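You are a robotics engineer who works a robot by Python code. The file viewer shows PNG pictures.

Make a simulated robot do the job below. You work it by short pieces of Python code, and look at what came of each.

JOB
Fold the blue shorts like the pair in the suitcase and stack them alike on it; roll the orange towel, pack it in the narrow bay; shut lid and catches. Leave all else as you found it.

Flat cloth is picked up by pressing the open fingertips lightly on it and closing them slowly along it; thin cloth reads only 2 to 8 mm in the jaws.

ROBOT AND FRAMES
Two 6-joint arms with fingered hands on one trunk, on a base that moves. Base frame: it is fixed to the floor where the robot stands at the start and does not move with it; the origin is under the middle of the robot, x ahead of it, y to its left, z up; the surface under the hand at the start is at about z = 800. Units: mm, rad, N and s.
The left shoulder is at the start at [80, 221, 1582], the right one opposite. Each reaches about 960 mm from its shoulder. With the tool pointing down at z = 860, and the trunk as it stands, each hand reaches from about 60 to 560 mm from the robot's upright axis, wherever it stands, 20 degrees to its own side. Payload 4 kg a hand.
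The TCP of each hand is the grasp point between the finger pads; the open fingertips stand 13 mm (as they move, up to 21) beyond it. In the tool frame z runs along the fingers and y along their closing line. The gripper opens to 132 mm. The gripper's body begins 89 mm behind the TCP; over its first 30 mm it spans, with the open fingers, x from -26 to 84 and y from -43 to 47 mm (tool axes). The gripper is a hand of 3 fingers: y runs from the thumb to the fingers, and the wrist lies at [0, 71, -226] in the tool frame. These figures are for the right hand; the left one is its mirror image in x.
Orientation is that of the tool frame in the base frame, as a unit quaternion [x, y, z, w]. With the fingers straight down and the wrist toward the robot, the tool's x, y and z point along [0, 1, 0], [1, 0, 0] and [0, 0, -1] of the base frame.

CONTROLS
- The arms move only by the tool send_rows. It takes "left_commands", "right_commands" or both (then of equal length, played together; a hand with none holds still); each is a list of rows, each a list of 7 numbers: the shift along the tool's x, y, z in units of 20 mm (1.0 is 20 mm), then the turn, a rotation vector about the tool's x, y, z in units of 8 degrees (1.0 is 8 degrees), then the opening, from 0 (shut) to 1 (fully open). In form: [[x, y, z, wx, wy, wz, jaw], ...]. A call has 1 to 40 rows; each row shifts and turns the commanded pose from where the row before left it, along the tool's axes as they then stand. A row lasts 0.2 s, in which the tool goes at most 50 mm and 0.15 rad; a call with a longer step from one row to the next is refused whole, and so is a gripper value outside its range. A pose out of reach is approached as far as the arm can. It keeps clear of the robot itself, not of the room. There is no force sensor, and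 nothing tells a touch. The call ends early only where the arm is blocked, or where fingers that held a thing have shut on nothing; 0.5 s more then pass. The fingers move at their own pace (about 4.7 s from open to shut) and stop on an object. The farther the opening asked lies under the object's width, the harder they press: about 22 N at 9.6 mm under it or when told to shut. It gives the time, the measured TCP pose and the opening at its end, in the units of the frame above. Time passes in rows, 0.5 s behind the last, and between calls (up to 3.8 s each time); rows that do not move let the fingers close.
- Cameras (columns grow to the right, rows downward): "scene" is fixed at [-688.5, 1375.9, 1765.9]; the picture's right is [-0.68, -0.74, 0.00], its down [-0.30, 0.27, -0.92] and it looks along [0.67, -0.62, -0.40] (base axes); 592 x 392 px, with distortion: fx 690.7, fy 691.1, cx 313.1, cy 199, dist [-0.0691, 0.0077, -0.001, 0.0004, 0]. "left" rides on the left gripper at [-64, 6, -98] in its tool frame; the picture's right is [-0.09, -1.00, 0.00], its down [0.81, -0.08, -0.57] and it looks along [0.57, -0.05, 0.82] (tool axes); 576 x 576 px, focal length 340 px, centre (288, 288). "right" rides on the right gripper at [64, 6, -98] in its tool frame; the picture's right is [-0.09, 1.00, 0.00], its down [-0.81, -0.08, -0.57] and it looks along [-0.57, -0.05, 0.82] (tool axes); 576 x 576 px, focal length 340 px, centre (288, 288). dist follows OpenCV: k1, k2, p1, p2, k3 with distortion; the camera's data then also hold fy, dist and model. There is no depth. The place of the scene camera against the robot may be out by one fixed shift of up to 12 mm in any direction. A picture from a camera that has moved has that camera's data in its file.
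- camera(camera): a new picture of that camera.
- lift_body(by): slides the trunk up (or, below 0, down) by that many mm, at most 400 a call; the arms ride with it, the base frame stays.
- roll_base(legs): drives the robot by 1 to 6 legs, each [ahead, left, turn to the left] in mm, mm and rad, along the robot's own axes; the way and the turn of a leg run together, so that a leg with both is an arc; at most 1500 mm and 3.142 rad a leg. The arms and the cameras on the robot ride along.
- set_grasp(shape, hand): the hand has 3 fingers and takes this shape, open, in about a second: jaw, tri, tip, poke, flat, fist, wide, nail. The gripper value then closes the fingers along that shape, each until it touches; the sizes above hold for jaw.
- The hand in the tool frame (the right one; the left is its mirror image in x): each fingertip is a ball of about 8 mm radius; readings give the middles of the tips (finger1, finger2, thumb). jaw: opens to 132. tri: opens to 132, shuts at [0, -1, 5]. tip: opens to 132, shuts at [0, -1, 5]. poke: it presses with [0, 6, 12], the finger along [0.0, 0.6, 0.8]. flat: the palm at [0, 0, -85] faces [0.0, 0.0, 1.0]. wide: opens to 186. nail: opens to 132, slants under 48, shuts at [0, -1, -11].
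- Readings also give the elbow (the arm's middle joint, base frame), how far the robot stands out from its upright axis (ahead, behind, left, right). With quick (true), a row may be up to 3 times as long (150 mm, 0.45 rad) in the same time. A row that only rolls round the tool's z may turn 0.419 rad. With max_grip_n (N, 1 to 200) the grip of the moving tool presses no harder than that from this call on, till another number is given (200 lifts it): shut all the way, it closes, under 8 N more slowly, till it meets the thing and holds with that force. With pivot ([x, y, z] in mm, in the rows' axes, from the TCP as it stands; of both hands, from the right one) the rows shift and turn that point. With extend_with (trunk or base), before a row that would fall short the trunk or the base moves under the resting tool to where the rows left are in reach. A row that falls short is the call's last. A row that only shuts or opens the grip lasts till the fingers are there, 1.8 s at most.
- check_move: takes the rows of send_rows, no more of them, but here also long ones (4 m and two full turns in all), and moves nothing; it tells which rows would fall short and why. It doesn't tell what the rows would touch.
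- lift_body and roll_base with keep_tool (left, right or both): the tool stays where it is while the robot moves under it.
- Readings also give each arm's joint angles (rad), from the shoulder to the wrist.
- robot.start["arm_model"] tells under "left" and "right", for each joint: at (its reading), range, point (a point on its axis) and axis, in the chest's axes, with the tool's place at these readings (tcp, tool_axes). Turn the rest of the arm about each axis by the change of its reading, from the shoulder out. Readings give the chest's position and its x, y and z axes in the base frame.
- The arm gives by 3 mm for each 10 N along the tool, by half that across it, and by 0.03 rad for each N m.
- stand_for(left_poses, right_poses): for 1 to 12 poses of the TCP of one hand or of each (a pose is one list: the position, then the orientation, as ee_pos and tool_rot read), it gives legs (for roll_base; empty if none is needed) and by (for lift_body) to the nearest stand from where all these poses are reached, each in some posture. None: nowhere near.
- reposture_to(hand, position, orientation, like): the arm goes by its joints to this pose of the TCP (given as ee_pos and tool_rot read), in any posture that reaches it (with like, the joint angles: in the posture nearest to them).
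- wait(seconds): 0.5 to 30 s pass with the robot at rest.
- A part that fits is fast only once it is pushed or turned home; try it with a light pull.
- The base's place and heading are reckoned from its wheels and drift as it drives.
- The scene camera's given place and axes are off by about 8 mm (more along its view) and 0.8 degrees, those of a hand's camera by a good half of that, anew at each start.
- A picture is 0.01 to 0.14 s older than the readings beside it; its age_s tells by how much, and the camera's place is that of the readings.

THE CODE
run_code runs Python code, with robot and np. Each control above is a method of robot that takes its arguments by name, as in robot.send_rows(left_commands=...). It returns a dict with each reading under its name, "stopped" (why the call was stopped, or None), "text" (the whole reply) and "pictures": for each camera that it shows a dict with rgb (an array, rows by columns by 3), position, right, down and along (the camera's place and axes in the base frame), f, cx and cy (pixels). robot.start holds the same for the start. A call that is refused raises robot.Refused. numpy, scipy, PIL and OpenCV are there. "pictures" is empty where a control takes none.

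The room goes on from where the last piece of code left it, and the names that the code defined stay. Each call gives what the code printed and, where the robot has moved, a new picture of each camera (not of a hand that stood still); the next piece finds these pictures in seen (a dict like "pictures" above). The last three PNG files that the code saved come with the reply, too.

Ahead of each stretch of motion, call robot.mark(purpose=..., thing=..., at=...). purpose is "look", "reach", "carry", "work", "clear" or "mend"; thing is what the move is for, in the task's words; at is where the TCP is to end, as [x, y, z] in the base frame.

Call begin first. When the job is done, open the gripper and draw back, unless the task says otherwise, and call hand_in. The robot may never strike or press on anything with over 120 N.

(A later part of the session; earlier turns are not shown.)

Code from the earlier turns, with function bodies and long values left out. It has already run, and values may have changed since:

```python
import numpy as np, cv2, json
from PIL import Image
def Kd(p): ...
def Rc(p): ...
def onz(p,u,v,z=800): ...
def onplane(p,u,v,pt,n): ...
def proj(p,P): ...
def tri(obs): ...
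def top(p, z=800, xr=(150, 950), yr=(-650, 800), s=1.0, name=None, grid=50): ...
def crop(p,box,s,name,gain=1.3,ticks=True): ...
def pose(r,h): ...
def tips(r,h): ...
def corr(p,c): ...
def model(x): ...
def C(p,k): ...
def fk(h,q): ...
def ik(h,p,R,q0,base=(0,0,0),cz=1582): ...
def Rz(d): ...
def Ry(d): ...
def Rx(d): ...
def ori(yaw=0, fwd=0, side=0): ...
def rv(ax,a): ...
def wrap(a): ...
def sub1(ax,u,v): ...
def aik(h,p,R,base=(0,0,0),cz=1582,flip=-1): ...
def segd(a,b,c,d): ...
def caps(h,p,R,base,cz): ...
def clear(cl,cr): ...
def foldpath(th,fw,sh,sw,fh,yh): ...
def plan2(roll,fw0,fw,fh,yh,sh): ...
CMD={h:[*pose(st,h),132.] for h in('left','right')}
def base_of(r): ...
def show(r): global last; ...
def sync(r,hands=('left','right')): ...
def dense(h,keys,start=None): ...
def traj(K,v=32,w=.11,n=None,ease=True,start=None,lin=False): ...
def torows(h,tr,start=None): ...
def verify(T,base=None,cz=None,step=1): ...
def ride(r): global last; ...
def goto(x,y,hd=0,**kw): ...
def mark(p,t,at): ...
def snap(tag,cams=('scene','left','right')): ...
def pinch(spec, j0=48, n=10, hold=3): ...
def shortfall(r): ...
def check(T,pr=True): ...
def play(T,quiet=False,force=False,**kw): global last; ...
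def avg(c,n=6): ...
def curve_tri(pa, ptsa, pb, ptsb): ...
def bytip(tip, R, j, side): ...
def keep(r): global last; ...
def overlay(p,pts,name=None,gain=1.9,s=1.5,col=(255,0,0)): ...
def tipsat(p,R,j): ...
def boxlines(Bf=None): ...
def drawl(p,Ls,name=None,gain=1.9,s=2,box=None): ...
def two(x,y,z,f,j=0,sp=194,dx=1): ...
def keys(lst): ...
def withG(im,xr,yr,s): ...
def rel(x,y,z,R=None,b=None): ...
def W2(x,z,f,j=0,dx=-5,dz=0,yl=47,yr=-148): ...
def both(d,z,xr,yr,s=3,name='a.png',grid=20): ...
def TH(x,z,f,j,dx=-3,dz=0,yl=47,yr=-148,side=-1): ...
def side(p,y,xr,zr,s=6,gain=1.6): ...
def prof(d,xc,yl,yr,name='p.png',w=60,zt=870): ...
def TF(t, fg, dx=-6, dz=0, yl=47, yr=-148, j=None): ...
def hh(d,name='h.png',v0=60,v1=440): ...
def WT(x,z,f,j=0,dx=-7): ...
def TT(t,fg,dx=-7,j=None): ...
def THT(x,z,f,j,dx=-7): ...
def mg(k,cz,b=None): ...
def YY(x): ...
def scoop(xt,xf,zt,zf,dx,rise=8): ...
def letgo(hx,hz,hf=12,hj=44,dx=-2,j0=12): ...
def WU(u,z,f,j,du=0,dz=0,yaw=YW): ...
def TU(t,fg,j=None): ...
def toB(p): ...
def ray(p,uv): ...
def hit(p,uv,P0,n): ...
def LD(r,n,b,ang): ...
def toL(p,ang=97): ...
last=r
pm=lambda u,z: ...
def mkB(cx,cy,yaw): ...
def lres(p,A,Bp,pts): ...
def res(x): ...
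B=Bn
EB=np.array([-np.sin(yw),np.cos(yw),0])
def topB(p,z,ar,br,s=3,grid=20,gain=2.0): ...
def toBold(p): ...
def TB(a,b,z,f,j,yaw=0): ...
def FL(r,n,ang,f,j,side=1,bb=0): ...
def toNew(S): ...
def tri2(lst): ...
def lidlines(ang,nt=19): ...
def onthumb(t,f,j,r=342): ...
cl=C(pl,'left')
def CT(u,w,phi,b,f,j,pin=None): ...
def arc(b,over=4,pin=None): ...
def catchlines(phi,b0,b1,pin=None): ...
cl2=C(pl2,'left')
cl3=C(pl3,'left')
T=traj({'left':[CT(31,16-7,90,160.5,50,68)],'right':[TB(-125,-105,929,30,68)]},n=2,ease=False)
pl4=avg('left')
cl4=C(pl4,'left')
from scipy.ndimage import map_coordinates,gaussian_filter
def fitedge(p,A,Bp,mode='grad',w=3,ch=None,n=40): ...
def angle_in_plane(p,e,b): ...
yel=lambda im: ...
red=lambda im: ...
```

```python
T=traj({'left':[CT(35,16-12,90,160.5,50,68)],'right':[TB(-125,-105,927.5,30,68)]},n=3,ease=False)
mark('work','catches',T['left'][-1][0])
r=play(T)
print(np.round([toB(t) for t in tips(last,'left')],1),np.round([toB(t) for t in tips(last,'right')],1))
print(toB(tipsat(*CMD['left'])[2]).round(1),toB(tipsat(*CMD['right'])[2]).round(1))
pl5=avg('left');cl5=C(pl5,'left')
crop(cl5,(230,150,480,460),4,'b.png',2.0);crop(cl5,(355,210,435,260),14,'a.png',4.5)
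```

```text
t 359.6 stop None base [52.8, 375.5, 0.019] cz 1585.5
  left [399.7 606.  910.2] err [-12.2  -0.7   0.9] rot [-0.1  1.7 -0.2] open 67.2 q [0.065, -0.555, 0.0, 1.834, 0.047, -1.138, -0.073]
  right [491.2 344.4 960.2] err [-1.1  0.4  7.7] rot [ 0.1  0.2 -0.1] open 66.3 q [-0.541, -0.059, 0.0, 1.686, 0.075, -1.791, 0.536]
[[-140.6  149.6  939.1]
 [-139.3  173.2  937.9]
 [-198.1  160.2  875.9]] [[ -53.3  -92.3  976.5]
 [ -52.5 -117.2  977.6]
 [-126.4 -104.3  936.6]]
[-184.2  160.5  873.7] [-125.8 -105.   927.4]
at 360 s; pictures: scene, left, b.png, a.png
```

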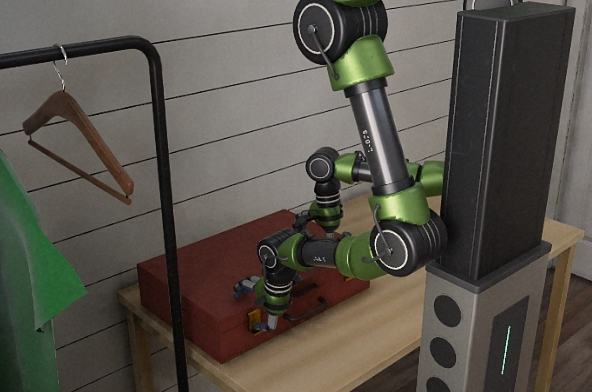

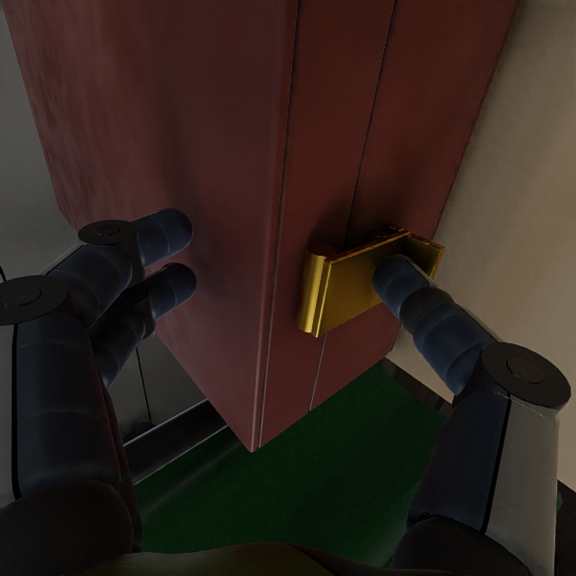

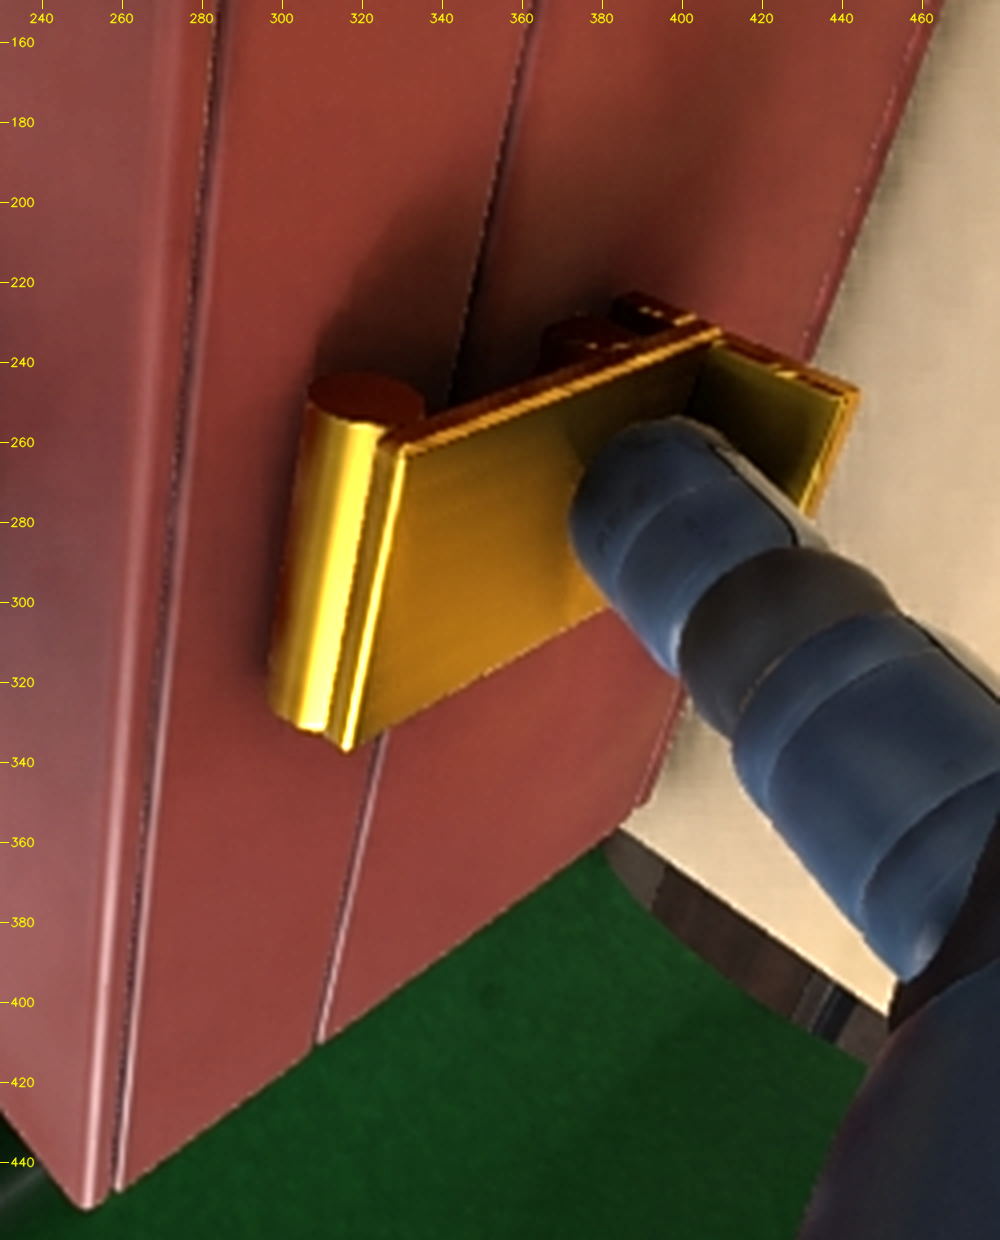

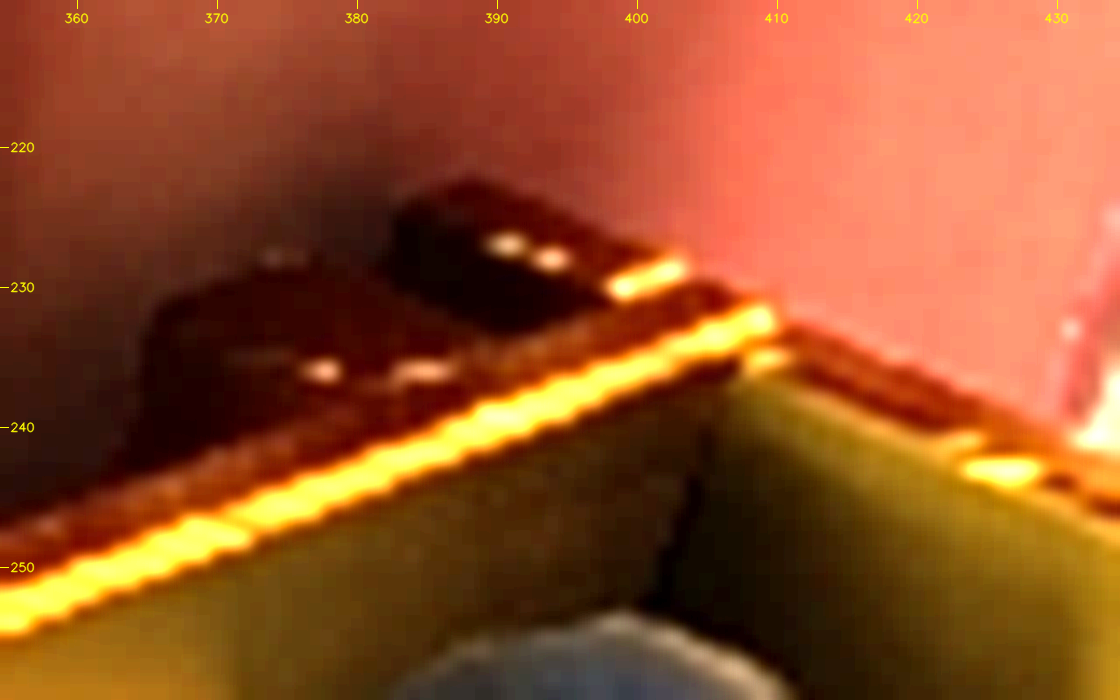

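```python
print('near',angle_in_plane(cl5,fitedge(cl5,(336,260),(402,235),'ridge'),146.5))
print('far',angle_in_plane(cl5,fitedge(cl5,(327,332),(380,303),'grad',ch=yel),176.5))
print('corner base',angle_in_plane(cl5,fitedge(cl5,(314,408),(376,364),'grad',ch=red),251))
cs=toNew(C(avg('scene'),'scene'));drawl(cs,boxlines(B),'b.png',gain=1.3,s=4,box=(100,160,400,380))
```

```text
near (np.float64(90.3), array([-188.7,  146.5,  910.3]), array([-188.5,  146.5,  872. ]), np.float64(0.13))
far (np.float64(90.0), array([-189.2,  176.5,  907.7]), array([-189.2,  176.5,  874.6]), np.float64(0.08))
corner base (np.float64(90.0), array([-176.5,  251. ,  885.6]), array([-176.6,  251. ,  828.8]), np.float64(0.06))
at 360 s; pictures: b.png
```

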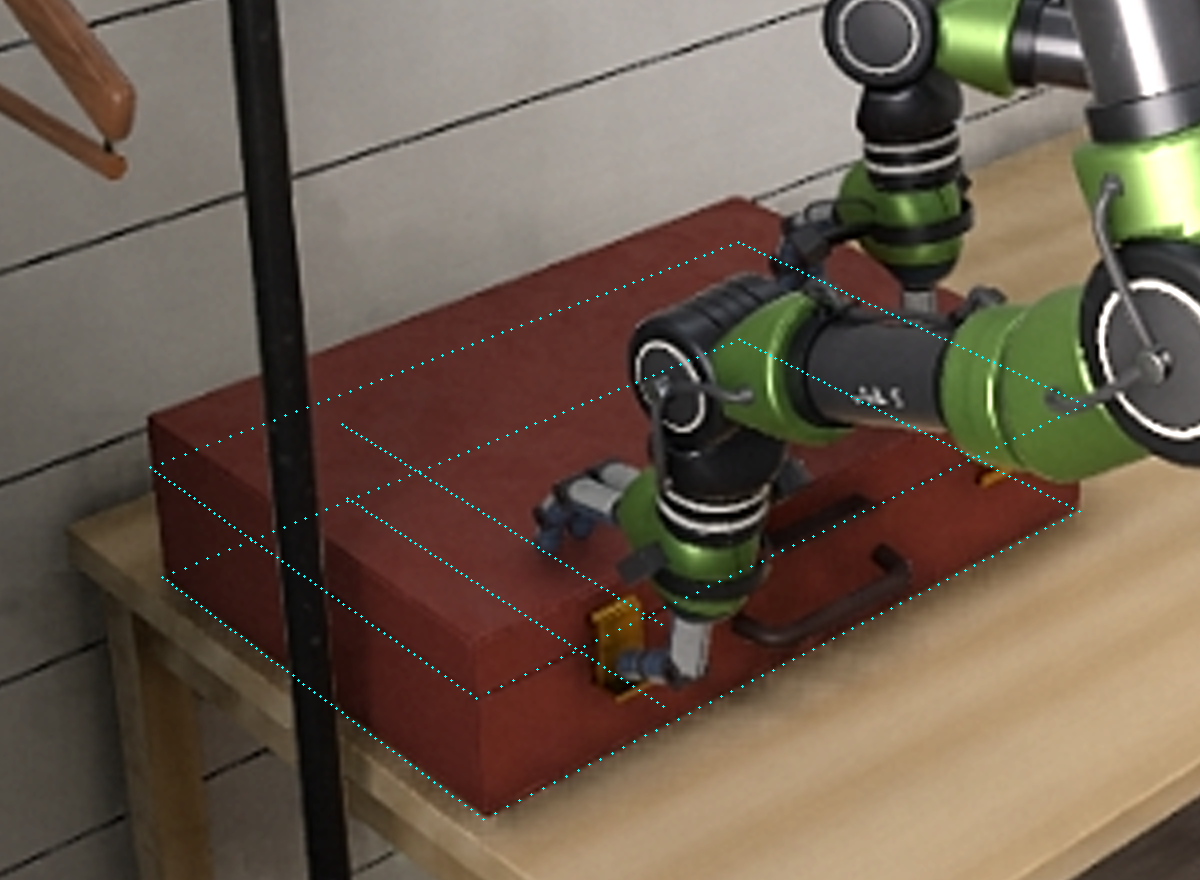

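```python
T=traj({'left':[TB(-199,160.5,880,50,68),TB(-207,160,893,47,68)],'right':[TB(-126,-106,938,30,68),TB(-134,-110,950,31,68)]},v=12)
mark('clear','catches',T['left'][-1][0])
r=play(T)
pl6=avg('left');cl6=C(pl6,'left')
PIN=np.array([-180.5,908.7])
drawl(cl6,catchlines(90,146.5,176.5),'a.png',gain=1.8,s=4,box=(250,130,510,440))
def plate_angle(p,b0,b1,pin=None,guess=90,ur=(4,36)):
    pin=PIN if pin is None else pin;ph=np.radians(guess)
    def P(u,w,b): return B(pin[0]-u*np.cos(ph)-w*np.sin(ph),b,pin[1]-u*np.sin(ph)+w*np.cos(ph))
    e=proj(p,np.array([P(ur[0],8.2,b0),P(ur[1],8.2,b0)]));print(' near',angle_in_plane(p,fitedge(p,e[0],e[1],'ridge',w=4),b0))
    e=proj(p,np.array([P(2,8.7,b1),P(20,8.7,b1)]));print(' far',angle_in_plane(p,fitedge(p,e[0],e[1],'grad',ch=yel,w=4),b1))
plate_angle(cl6,146.5,176.5)
```

```text
t 361.2 stop None base [52.9, 375.5, 0.019] cz 1585.3
  left [390.9 605.8 926.8] err [ 0.7  0.6 -0.2] rot [-0.1 -0.2 -0.1] open 66.9 q [0.059, -0.595, 0.0, 1.916, 0.042, -1.196, -0.063]
  right [482.6 338.9 975.7] err [-0.5  0.3  0.1] rot [-0.1 -0.1  0. ] open 68.1 q [-0.555, -0.106, 0.0, 1.78, 0.061, -1.817, 0.552]
 near (np.float64(91.4), array([-189.1,  146.5,  905.1]), array([-188.3,  146.5,  872.2]), np.float64(0.15))
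 far (np.float64(89.8), array([-189.3,  176.5,  906.8]), array([-189.4,  176.5,  888.8]), np.float64(0.08))
at 361 s; pictures: scene, right, left, a.png
```

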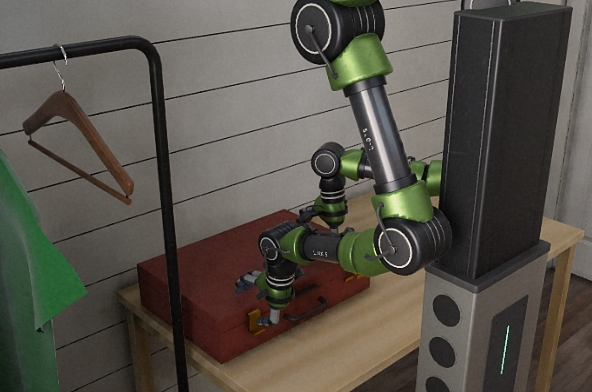

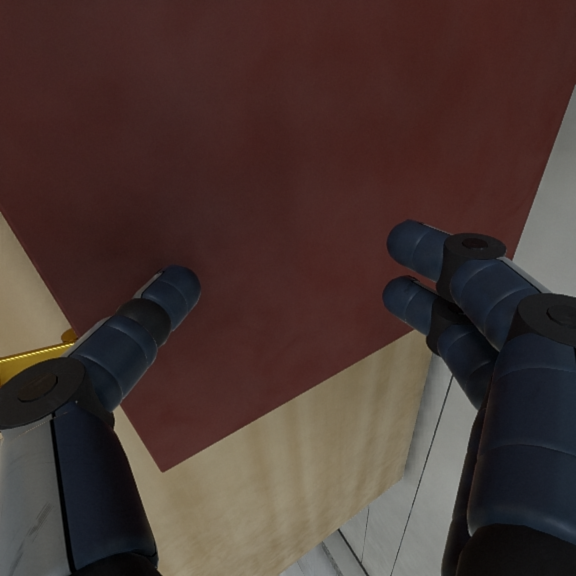

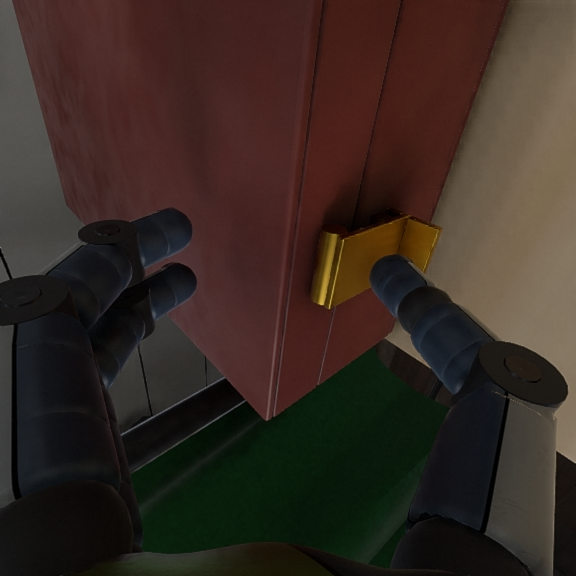

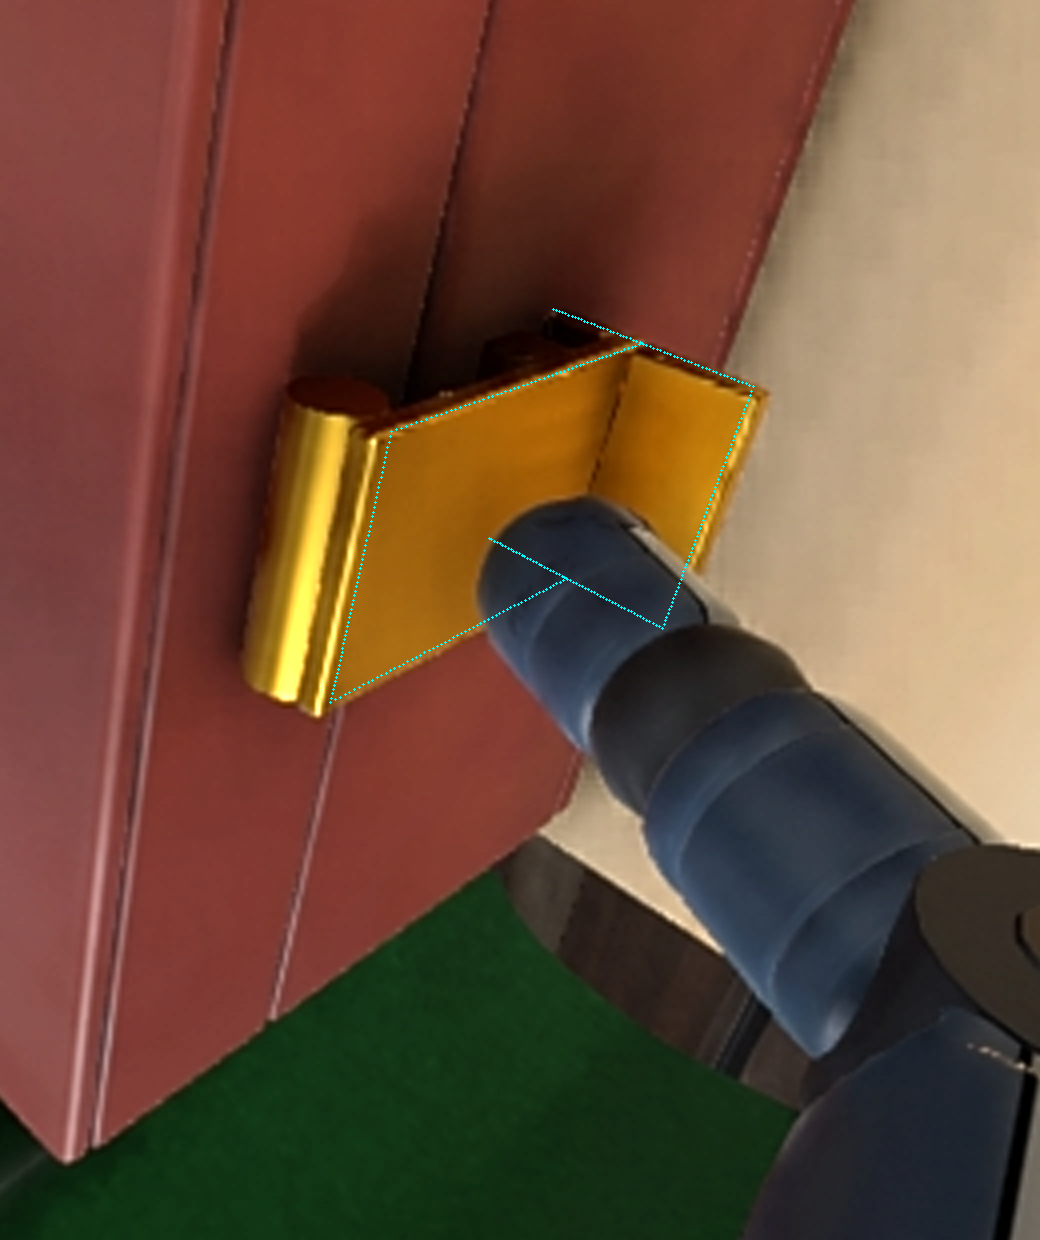

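```python
pr3=avg('right');cr3=C(pr3,'right')
print('pin end',toB(hit(cr3,(69,336),B(0,0,908.7),np.array([0,0,1.]))).round(1),'corner',toB(hit(cr3,(163,471),B(0,0,928),np.array([0,0,1.]))).round(1))
KL=[TB(-205,152,925,42,68),TB(-180,133,950,35,68),TB(-130,108,943,31,68)]
KR=[TB(-165,-128,953,33,68),TB(-195,-145,949,35,68),TB(-211,-154,939,36,68)]
T=traj({'left':KL,'right':KR},v=22);verify(T)
for i in range(len(T['left'])): print(toB(tipsat(*T['left'][i])[2]).round(),toB(tipsat(*T['right'][i])[2]).round())
mark('reach','catches',T['right'][-1][0])
r=play(T)
print(np.round([toB(t) for t in tips(last,'left')],1),np.round([toB(t) for t in tips(last,'right')],1))
pr4=avg('right');cr4=C(pr4,'right');drawl(cr4,lidlines(0)+catchlines(14.4,-139,-169),'b.png',gain=1.6,s=2)
crop(cr4,(70,170,250,350),6,'a.png',1.8)
```

```text
pin end [-180.9 -141.1  908.7] corner [-173.5 -242.7  928. ]
rows 8 margin [0.21 0.19] [7 0] clear 107 4 dq 0.14
[-208.  159.  902.] [-143. -115.  951.]
[-207.  155.  917.] [-158. -123.  953.]
[-202.  148.  933.] [-174. -133.  952.]
[-188.  138.  947.] [-191. -142.  950.]
[-172.  128.  950.] [-200. -148.  948.]
[-155.  119.  950.] [-208. -152.  944.]
[-140.  112.  946.] [-211. -154.  941.]
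[-131.  108.  943.] [-212. -154.  939.]
t 363.4 stop None base [52.9, 375.5, 0.019] cz 1585.4
  left [478.8 556.9 968.5] err [ 1.   0.3 -0.1] rot [ 0.2 -0.2  0. ] open 67.5 q [-0.15, -0.234, 0.0, 1.876, 0.047, -1.792, 0.173]
  right [405.9 291.4 967.5] err [0.2 0.1 0. ] rot [-0.1  0.3 -0.1] open 67.8 q [-0.607, -0.387, 0.0, 1.976, 0.019, -1.665, 0.595]
[[ -56.5   96.9  986.7]
 [ -55.7  120.5  985.5]
 [-129.8  108.9  942.5]] [[-142.6 -141.5  987.5]
 [-142.  -166.4  988.9]
 [-213.  -154.   937.9]]
at 363 s; pictures: scene, right, left, b.png, a.png
```

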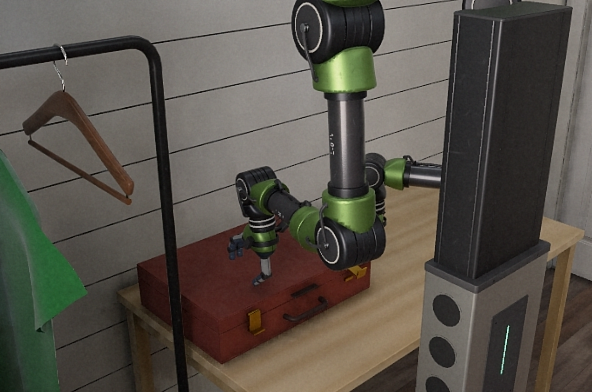

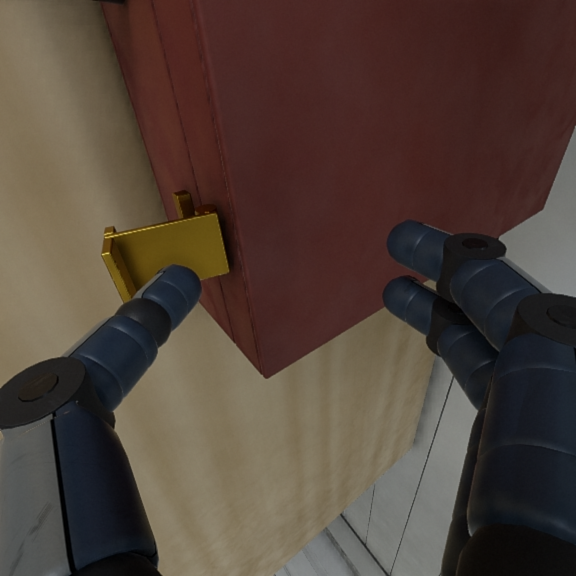

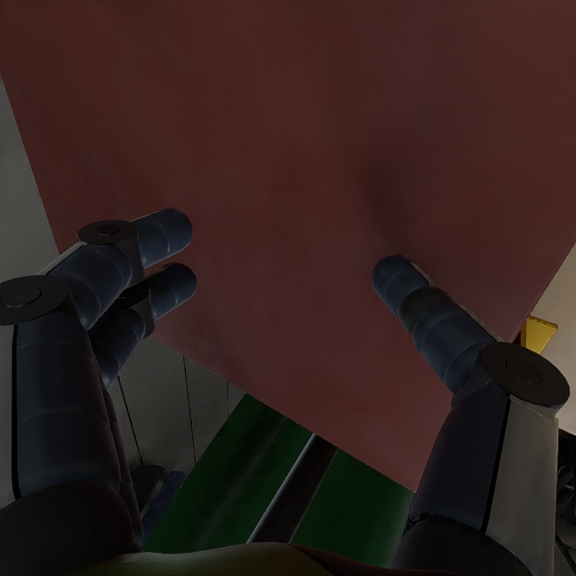

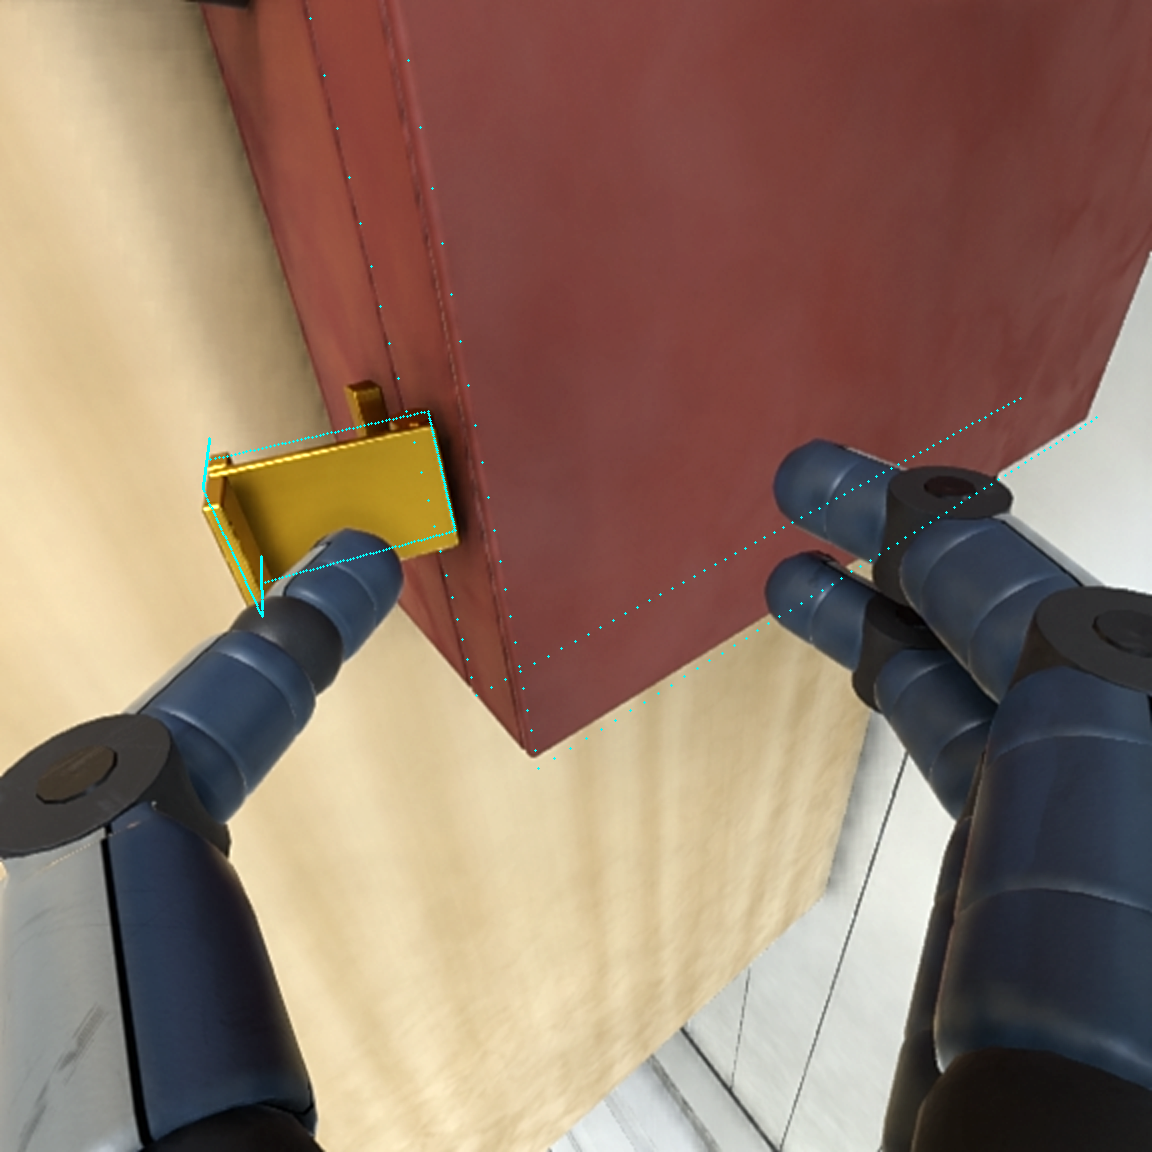

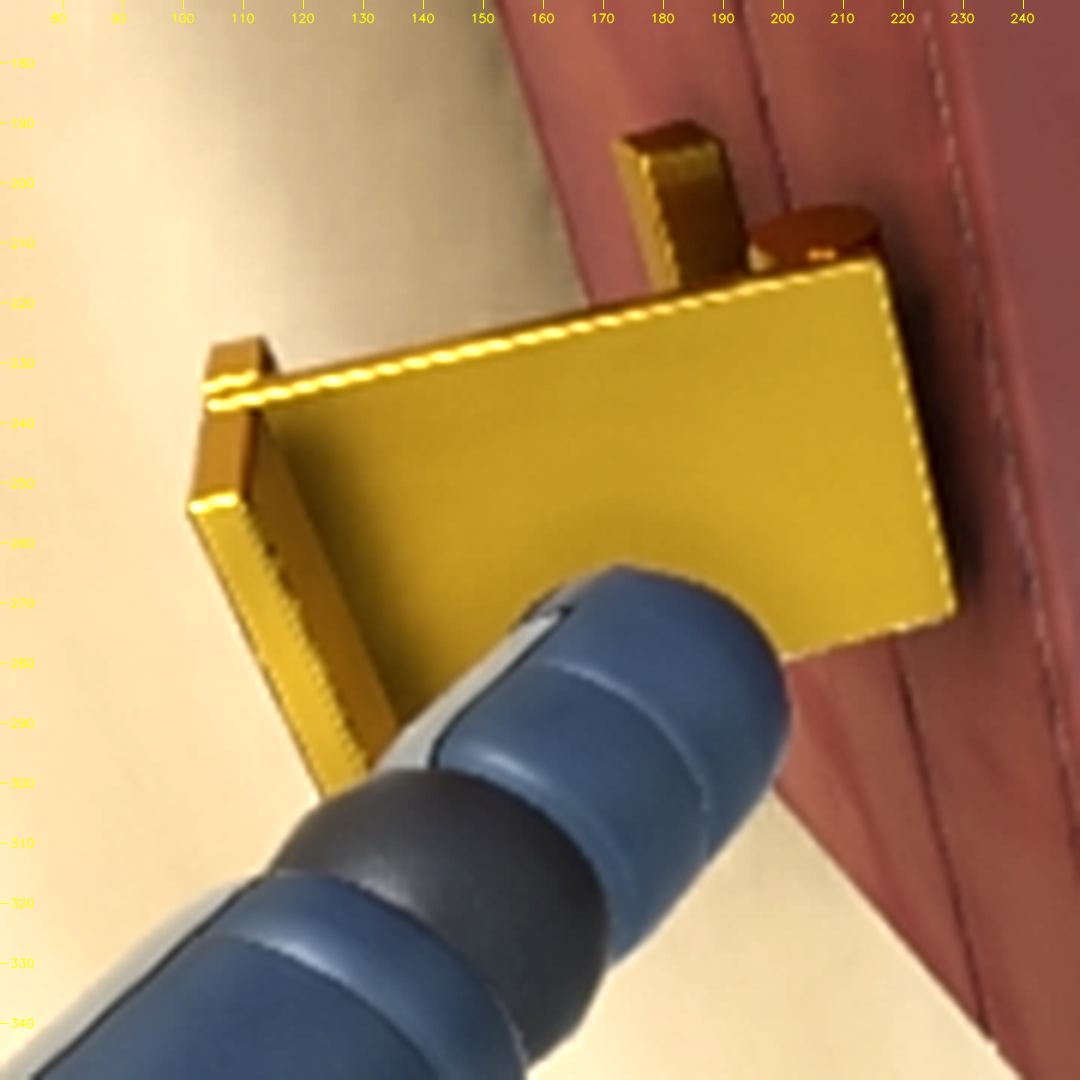

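```python
P0=np.array([-179.5,909.])
A_=arc(-156,over=4,pin=P0)+[CT(35,4,90,-156,50,68,P0)]
LL=[TB(-129,108,z,31,68) for z in (932,930,929,928.5,928,927.5,927.5,927.5)]
T=traj({'right':A_,'left':LL},v=7,w=.06);verify(T)
mark('work','catches',T['right'][-1][0])
r=play(T)
print(np.round([toB(t) for t in tips(last,'left')],1),np.round([toB(t) for t in tips(last,'right')],1))
print(toB(tipsat(*CMD['left'])[2]).round(1),toB(tipsat(*CMD['right'])[2]).round(1))
pr5=avg('right');cr5=C(pr5,'right');drawl(cr5,catchlines(90,-142.5,-172.5),'b.png',gain=1.6,s=4,box=(100,170,360,470))
crop(cr5,(110,190,290,370),6,'a.png',2.0)
plate_angle(cr5,-142.5,-172.5)
```

```text
rows 12 margin [0.21 0.35] [0 0] clear 118 0 dq 0.08
t 366.4 stop None base [52.7, 375.5, 0.019] cz 1585.5
  left [478.  556.8 960.3] err [-0.8  0.2  7.2] rot [ 0.3  0.1 -0. ] open 65.7 q [-0.15, -0.222, 0.0, 1.838, 0.045, -1.773, 0.171]
  right [416.1 289.6 911.7] err [-9.3 -0.9  2.4] rot [0.  1.4 0. ] open 69.3 q [-0.695, -0.415, 0.0, 1.759, -0.124, -1.251, 0.714]
[[ -57.2   96.8  978.3]
 [ -56.5  120.3  977.2]
 [-128.9  108.   935.7]] [[-138.  -143.5  939.3]
 [-137.7 -168.3  941. ]
 [-195.6 -156.   875.7]]
[-129.8  108.   927.4] [-184.2 -156.   873.7]
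 near (np.float64(90.4), array([-188.9, -142.5,  904.8]), array([-188.7, -142.5,  872.7]), np.float64(0.13))
 far (np.float64(89.8), array([-189.2, -172.5,  906.7]), array([-189.3, -172.5,  888.7]), np.float64(0.08))
at 366 s; pictures: scene, right, left, b.png, a.png
```

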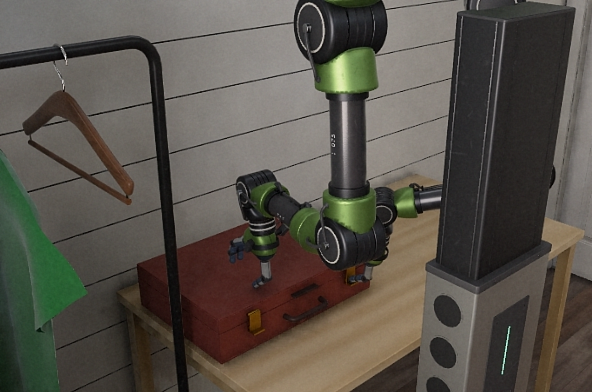

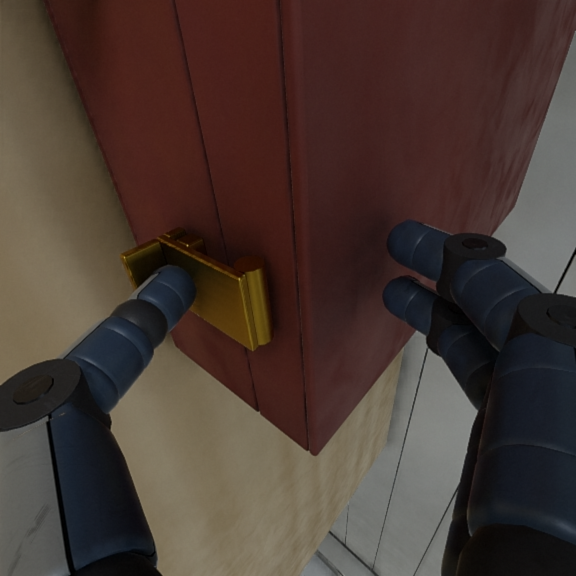

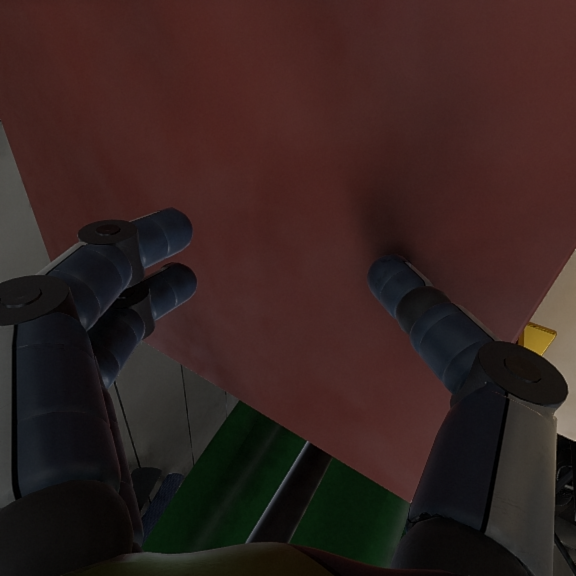

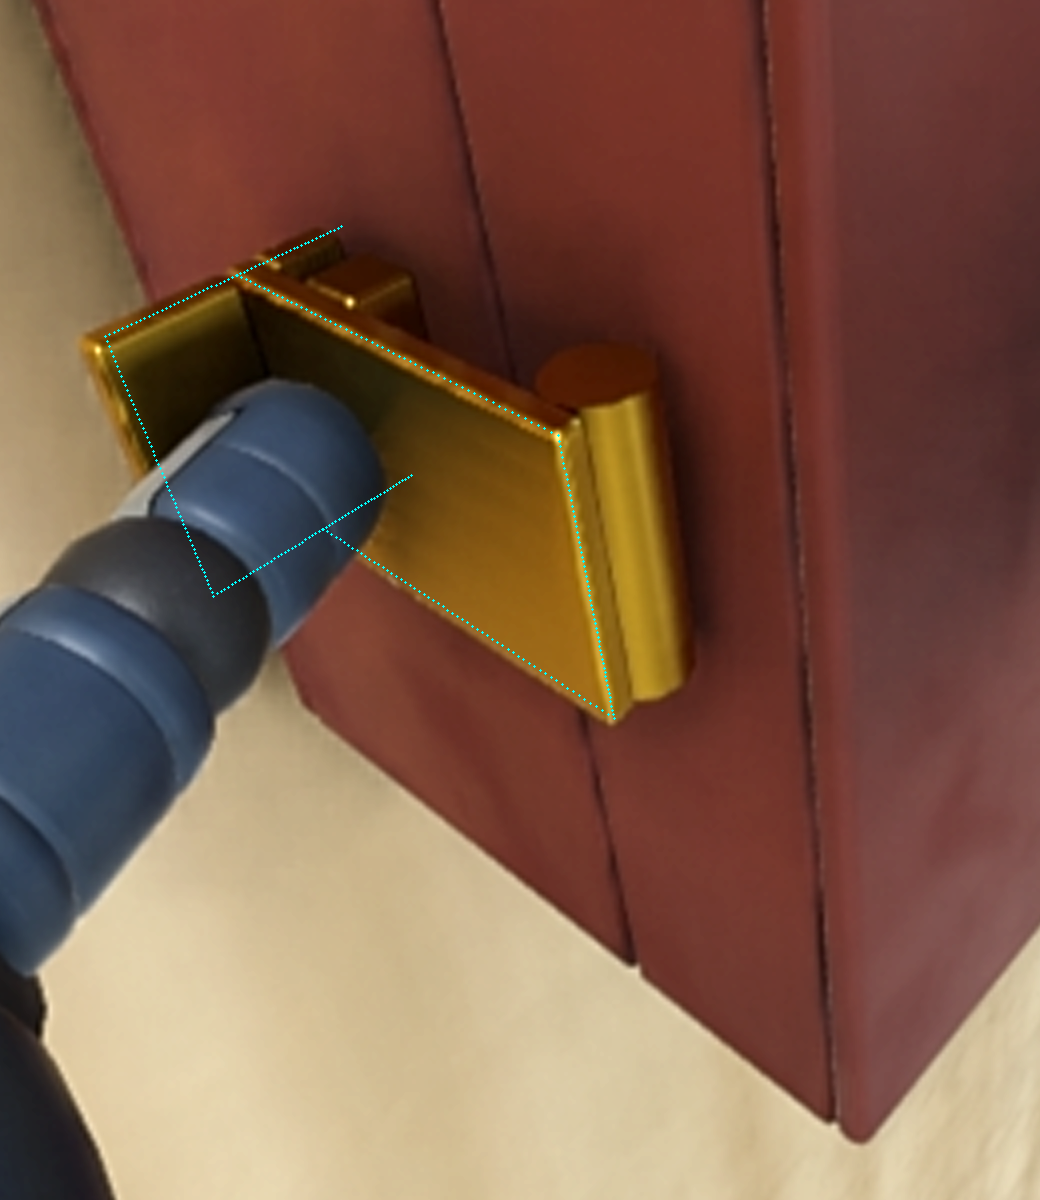

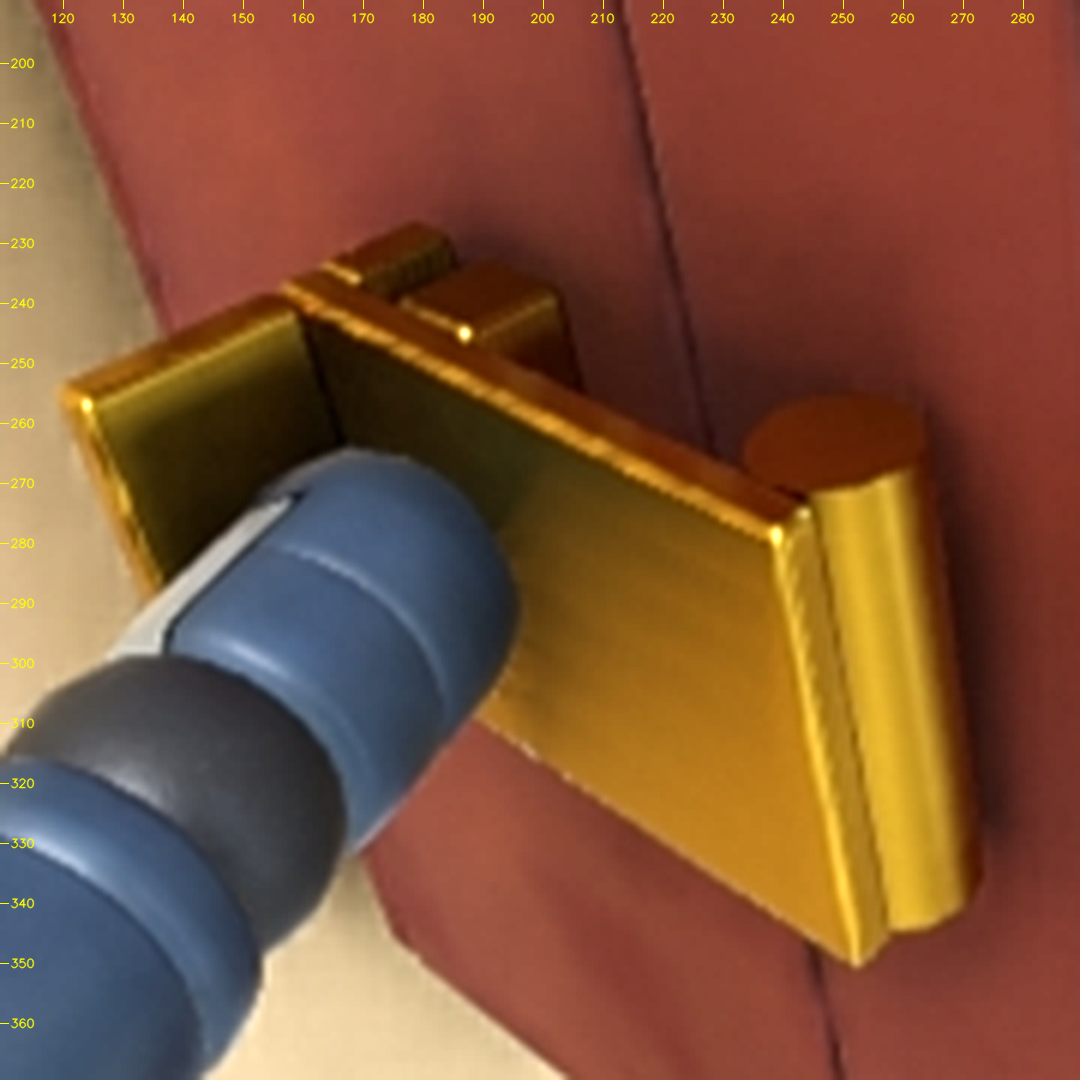

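```python
T=traj({'right':[TB(-199,-156,880,50,69),TB(-212,-156,897,48,78)],'left':[TB(-131,108,940,31,69),TB(-140,112,962,33,78)]},v=13)
mark('clear','catches',T['right'][-1][0])
r=play(T)
pr6=avg('right');cr6=C(pr6,'right');drawl(cr6,catchlines(90,-142.5,-172.5),'b.png',gain=1.6,s=4,box=(100,140,360,440))
plate_angle(cr6,-142.5,-172.5)
KR=[TB(-228,-160,940,46,100),TB(-240,-175,1020,45,132)];KL=[TB(-170,125,995,39,100),TB(-225,145,1030,45,132)]
T=traj({'right':KR,'left':KL},v=14);verify(T);print(check(T))
```

```text
t 368.1 stop None base [52.9, 375.5, 0.019] cz 1585.3
  left [471.4 560.2 991.2] err [ 0.5 -0.1 -0.3] rot [-0.1 -0.2 -0. ] open 79.5 q [-0.143, -0.278, 0.0, 1.972, 0.044, -1.808, 0.164]
  right [401.7 289.9 934.5] err [ 0.2  0.4 -0.6] rot [ 0.1 -0.1  0.2] open 77.1 q [-0.747, -0.466, 0.0, 1.866, -0.12, -1.319, 0.759]
 near (np.float64(90.6), array([-189.5, -142.5,  905.3]), array([-189.2, -142.5,  873.2]), np.float64(0.17))
 far (np.float64(90.2), array([-189.9, -172.5,  907. ]), array([-189.8, -172.5,  889.1]), np.float64(0.07))
rows 12 margin [0.16 0.23] [11 11] clear 138 5 dq 0.05
True
at 368 s; pictures: scene, right, left, b.png
```

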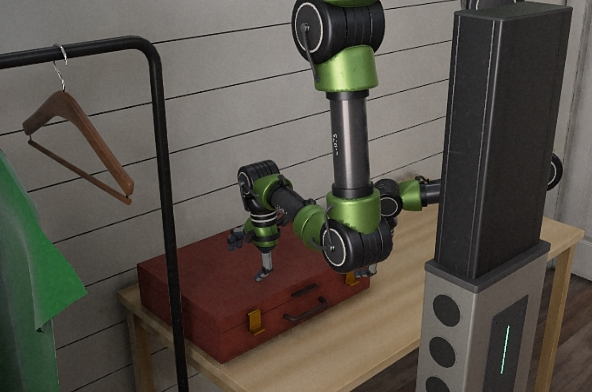

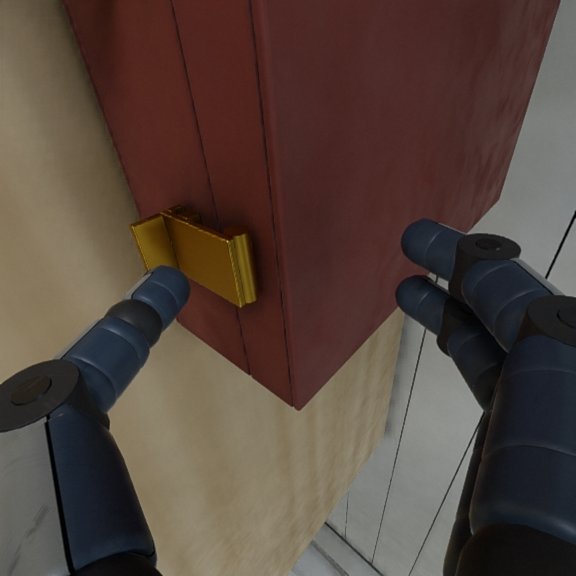

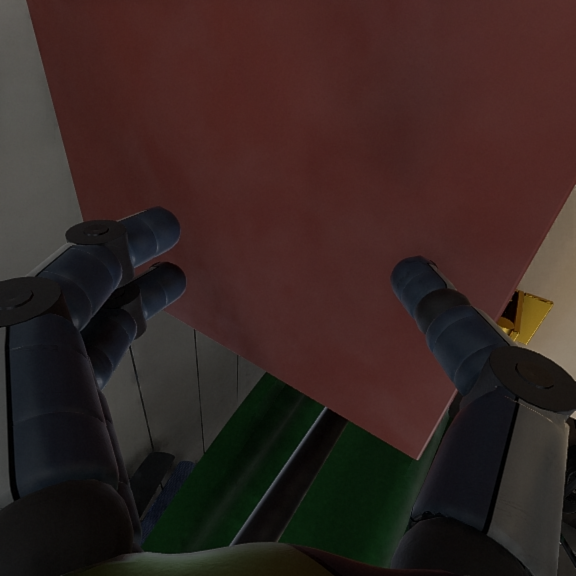

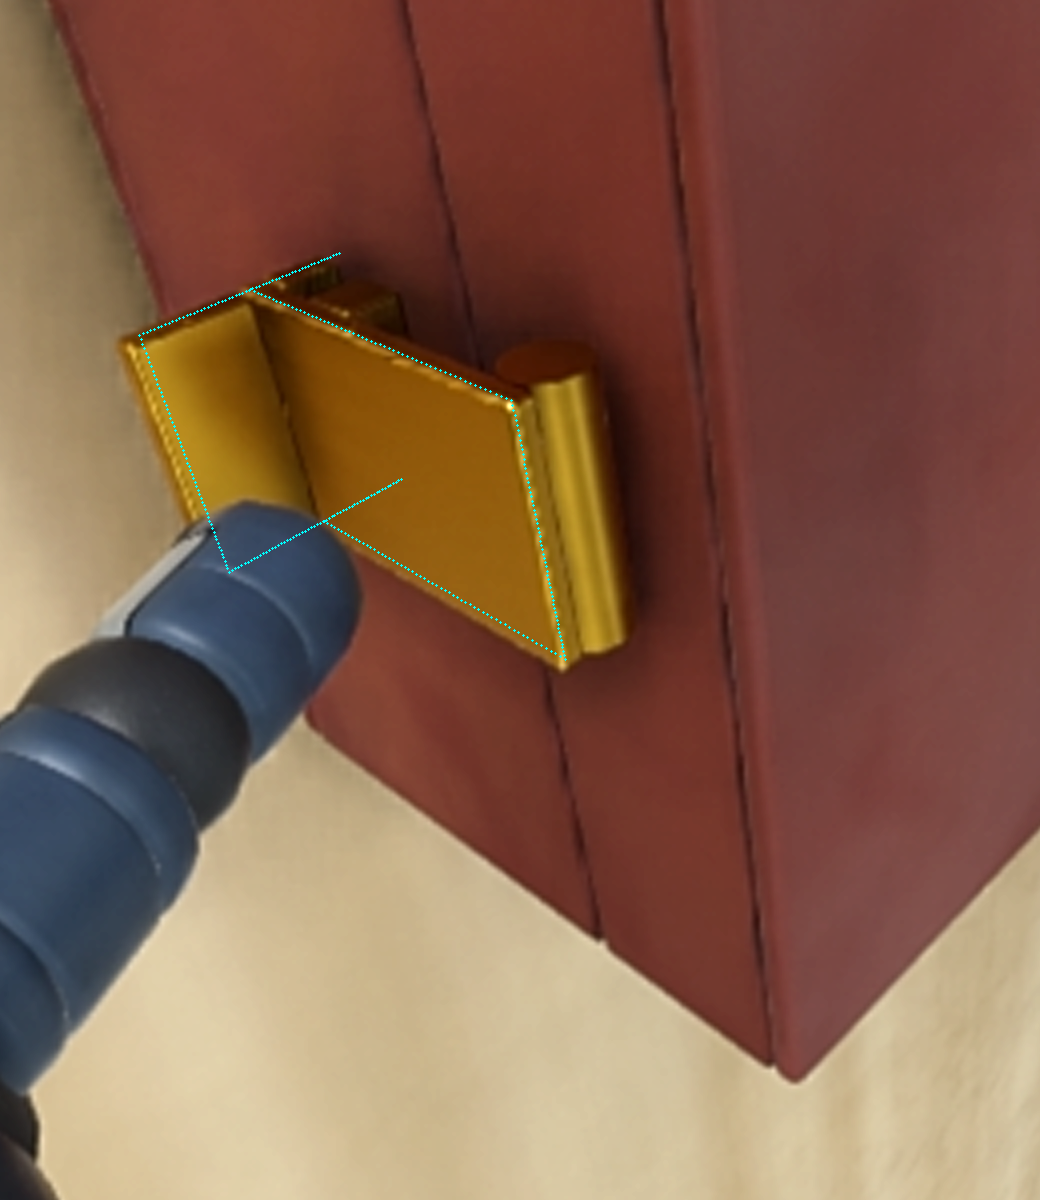

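```python
mark('clear','suitcase',T['right'][-1][0])
r=play(T)
pl7=avg('left');cl7=C(pl7,'left');pr7=avg('right');cr7=C(pr7,'right')
a=drawl(cl7,catchlines(90,146.5,176.5),None,gain=1.7,s=2);b_=drawl(cr7,catchlines(90,-142.5,-172.5),None,gain=1.5,s=2)
Image.fromarray(np.hstack([a,b_])).resize((1728,864)).save('a.png')
ps=avg('scene');s0=robot.start['pictures']['scene']['rgb']
Image.fromarray(np.vstack([cv2.resize(s0,None,fx=2,fy=2,interpolation=cv2.INTER_CUBIC),cv2.resize(ps['rgb'],None,fx=2,fy=2,interpolation=cv2.INTER_CUBIC)])).save('b.png')
```

```text
t 371.2 stop None base [52.9, 375.5, 0.019] cz 1585.4
  left [ 396.8  590.6 1085.4] err [ 0.1 -0.2 -0.3] rot [-0.  -0.2 -0.2] open 132.0 q [-0.042, -0.616, 0.0, 2.407, 0.028, -1.7, 0.054]
  right [ 394.6  270.8 1075.6] err [-0.8  0.3 -0.1] rot [-0.2  0.1  0.4] open 131.7 q [-0.658, -0.522, 0.0, 2.332, -0.079, -1.759, 0.623]
at 371 s; pictures: scene, right, left, a.png, b.png
```

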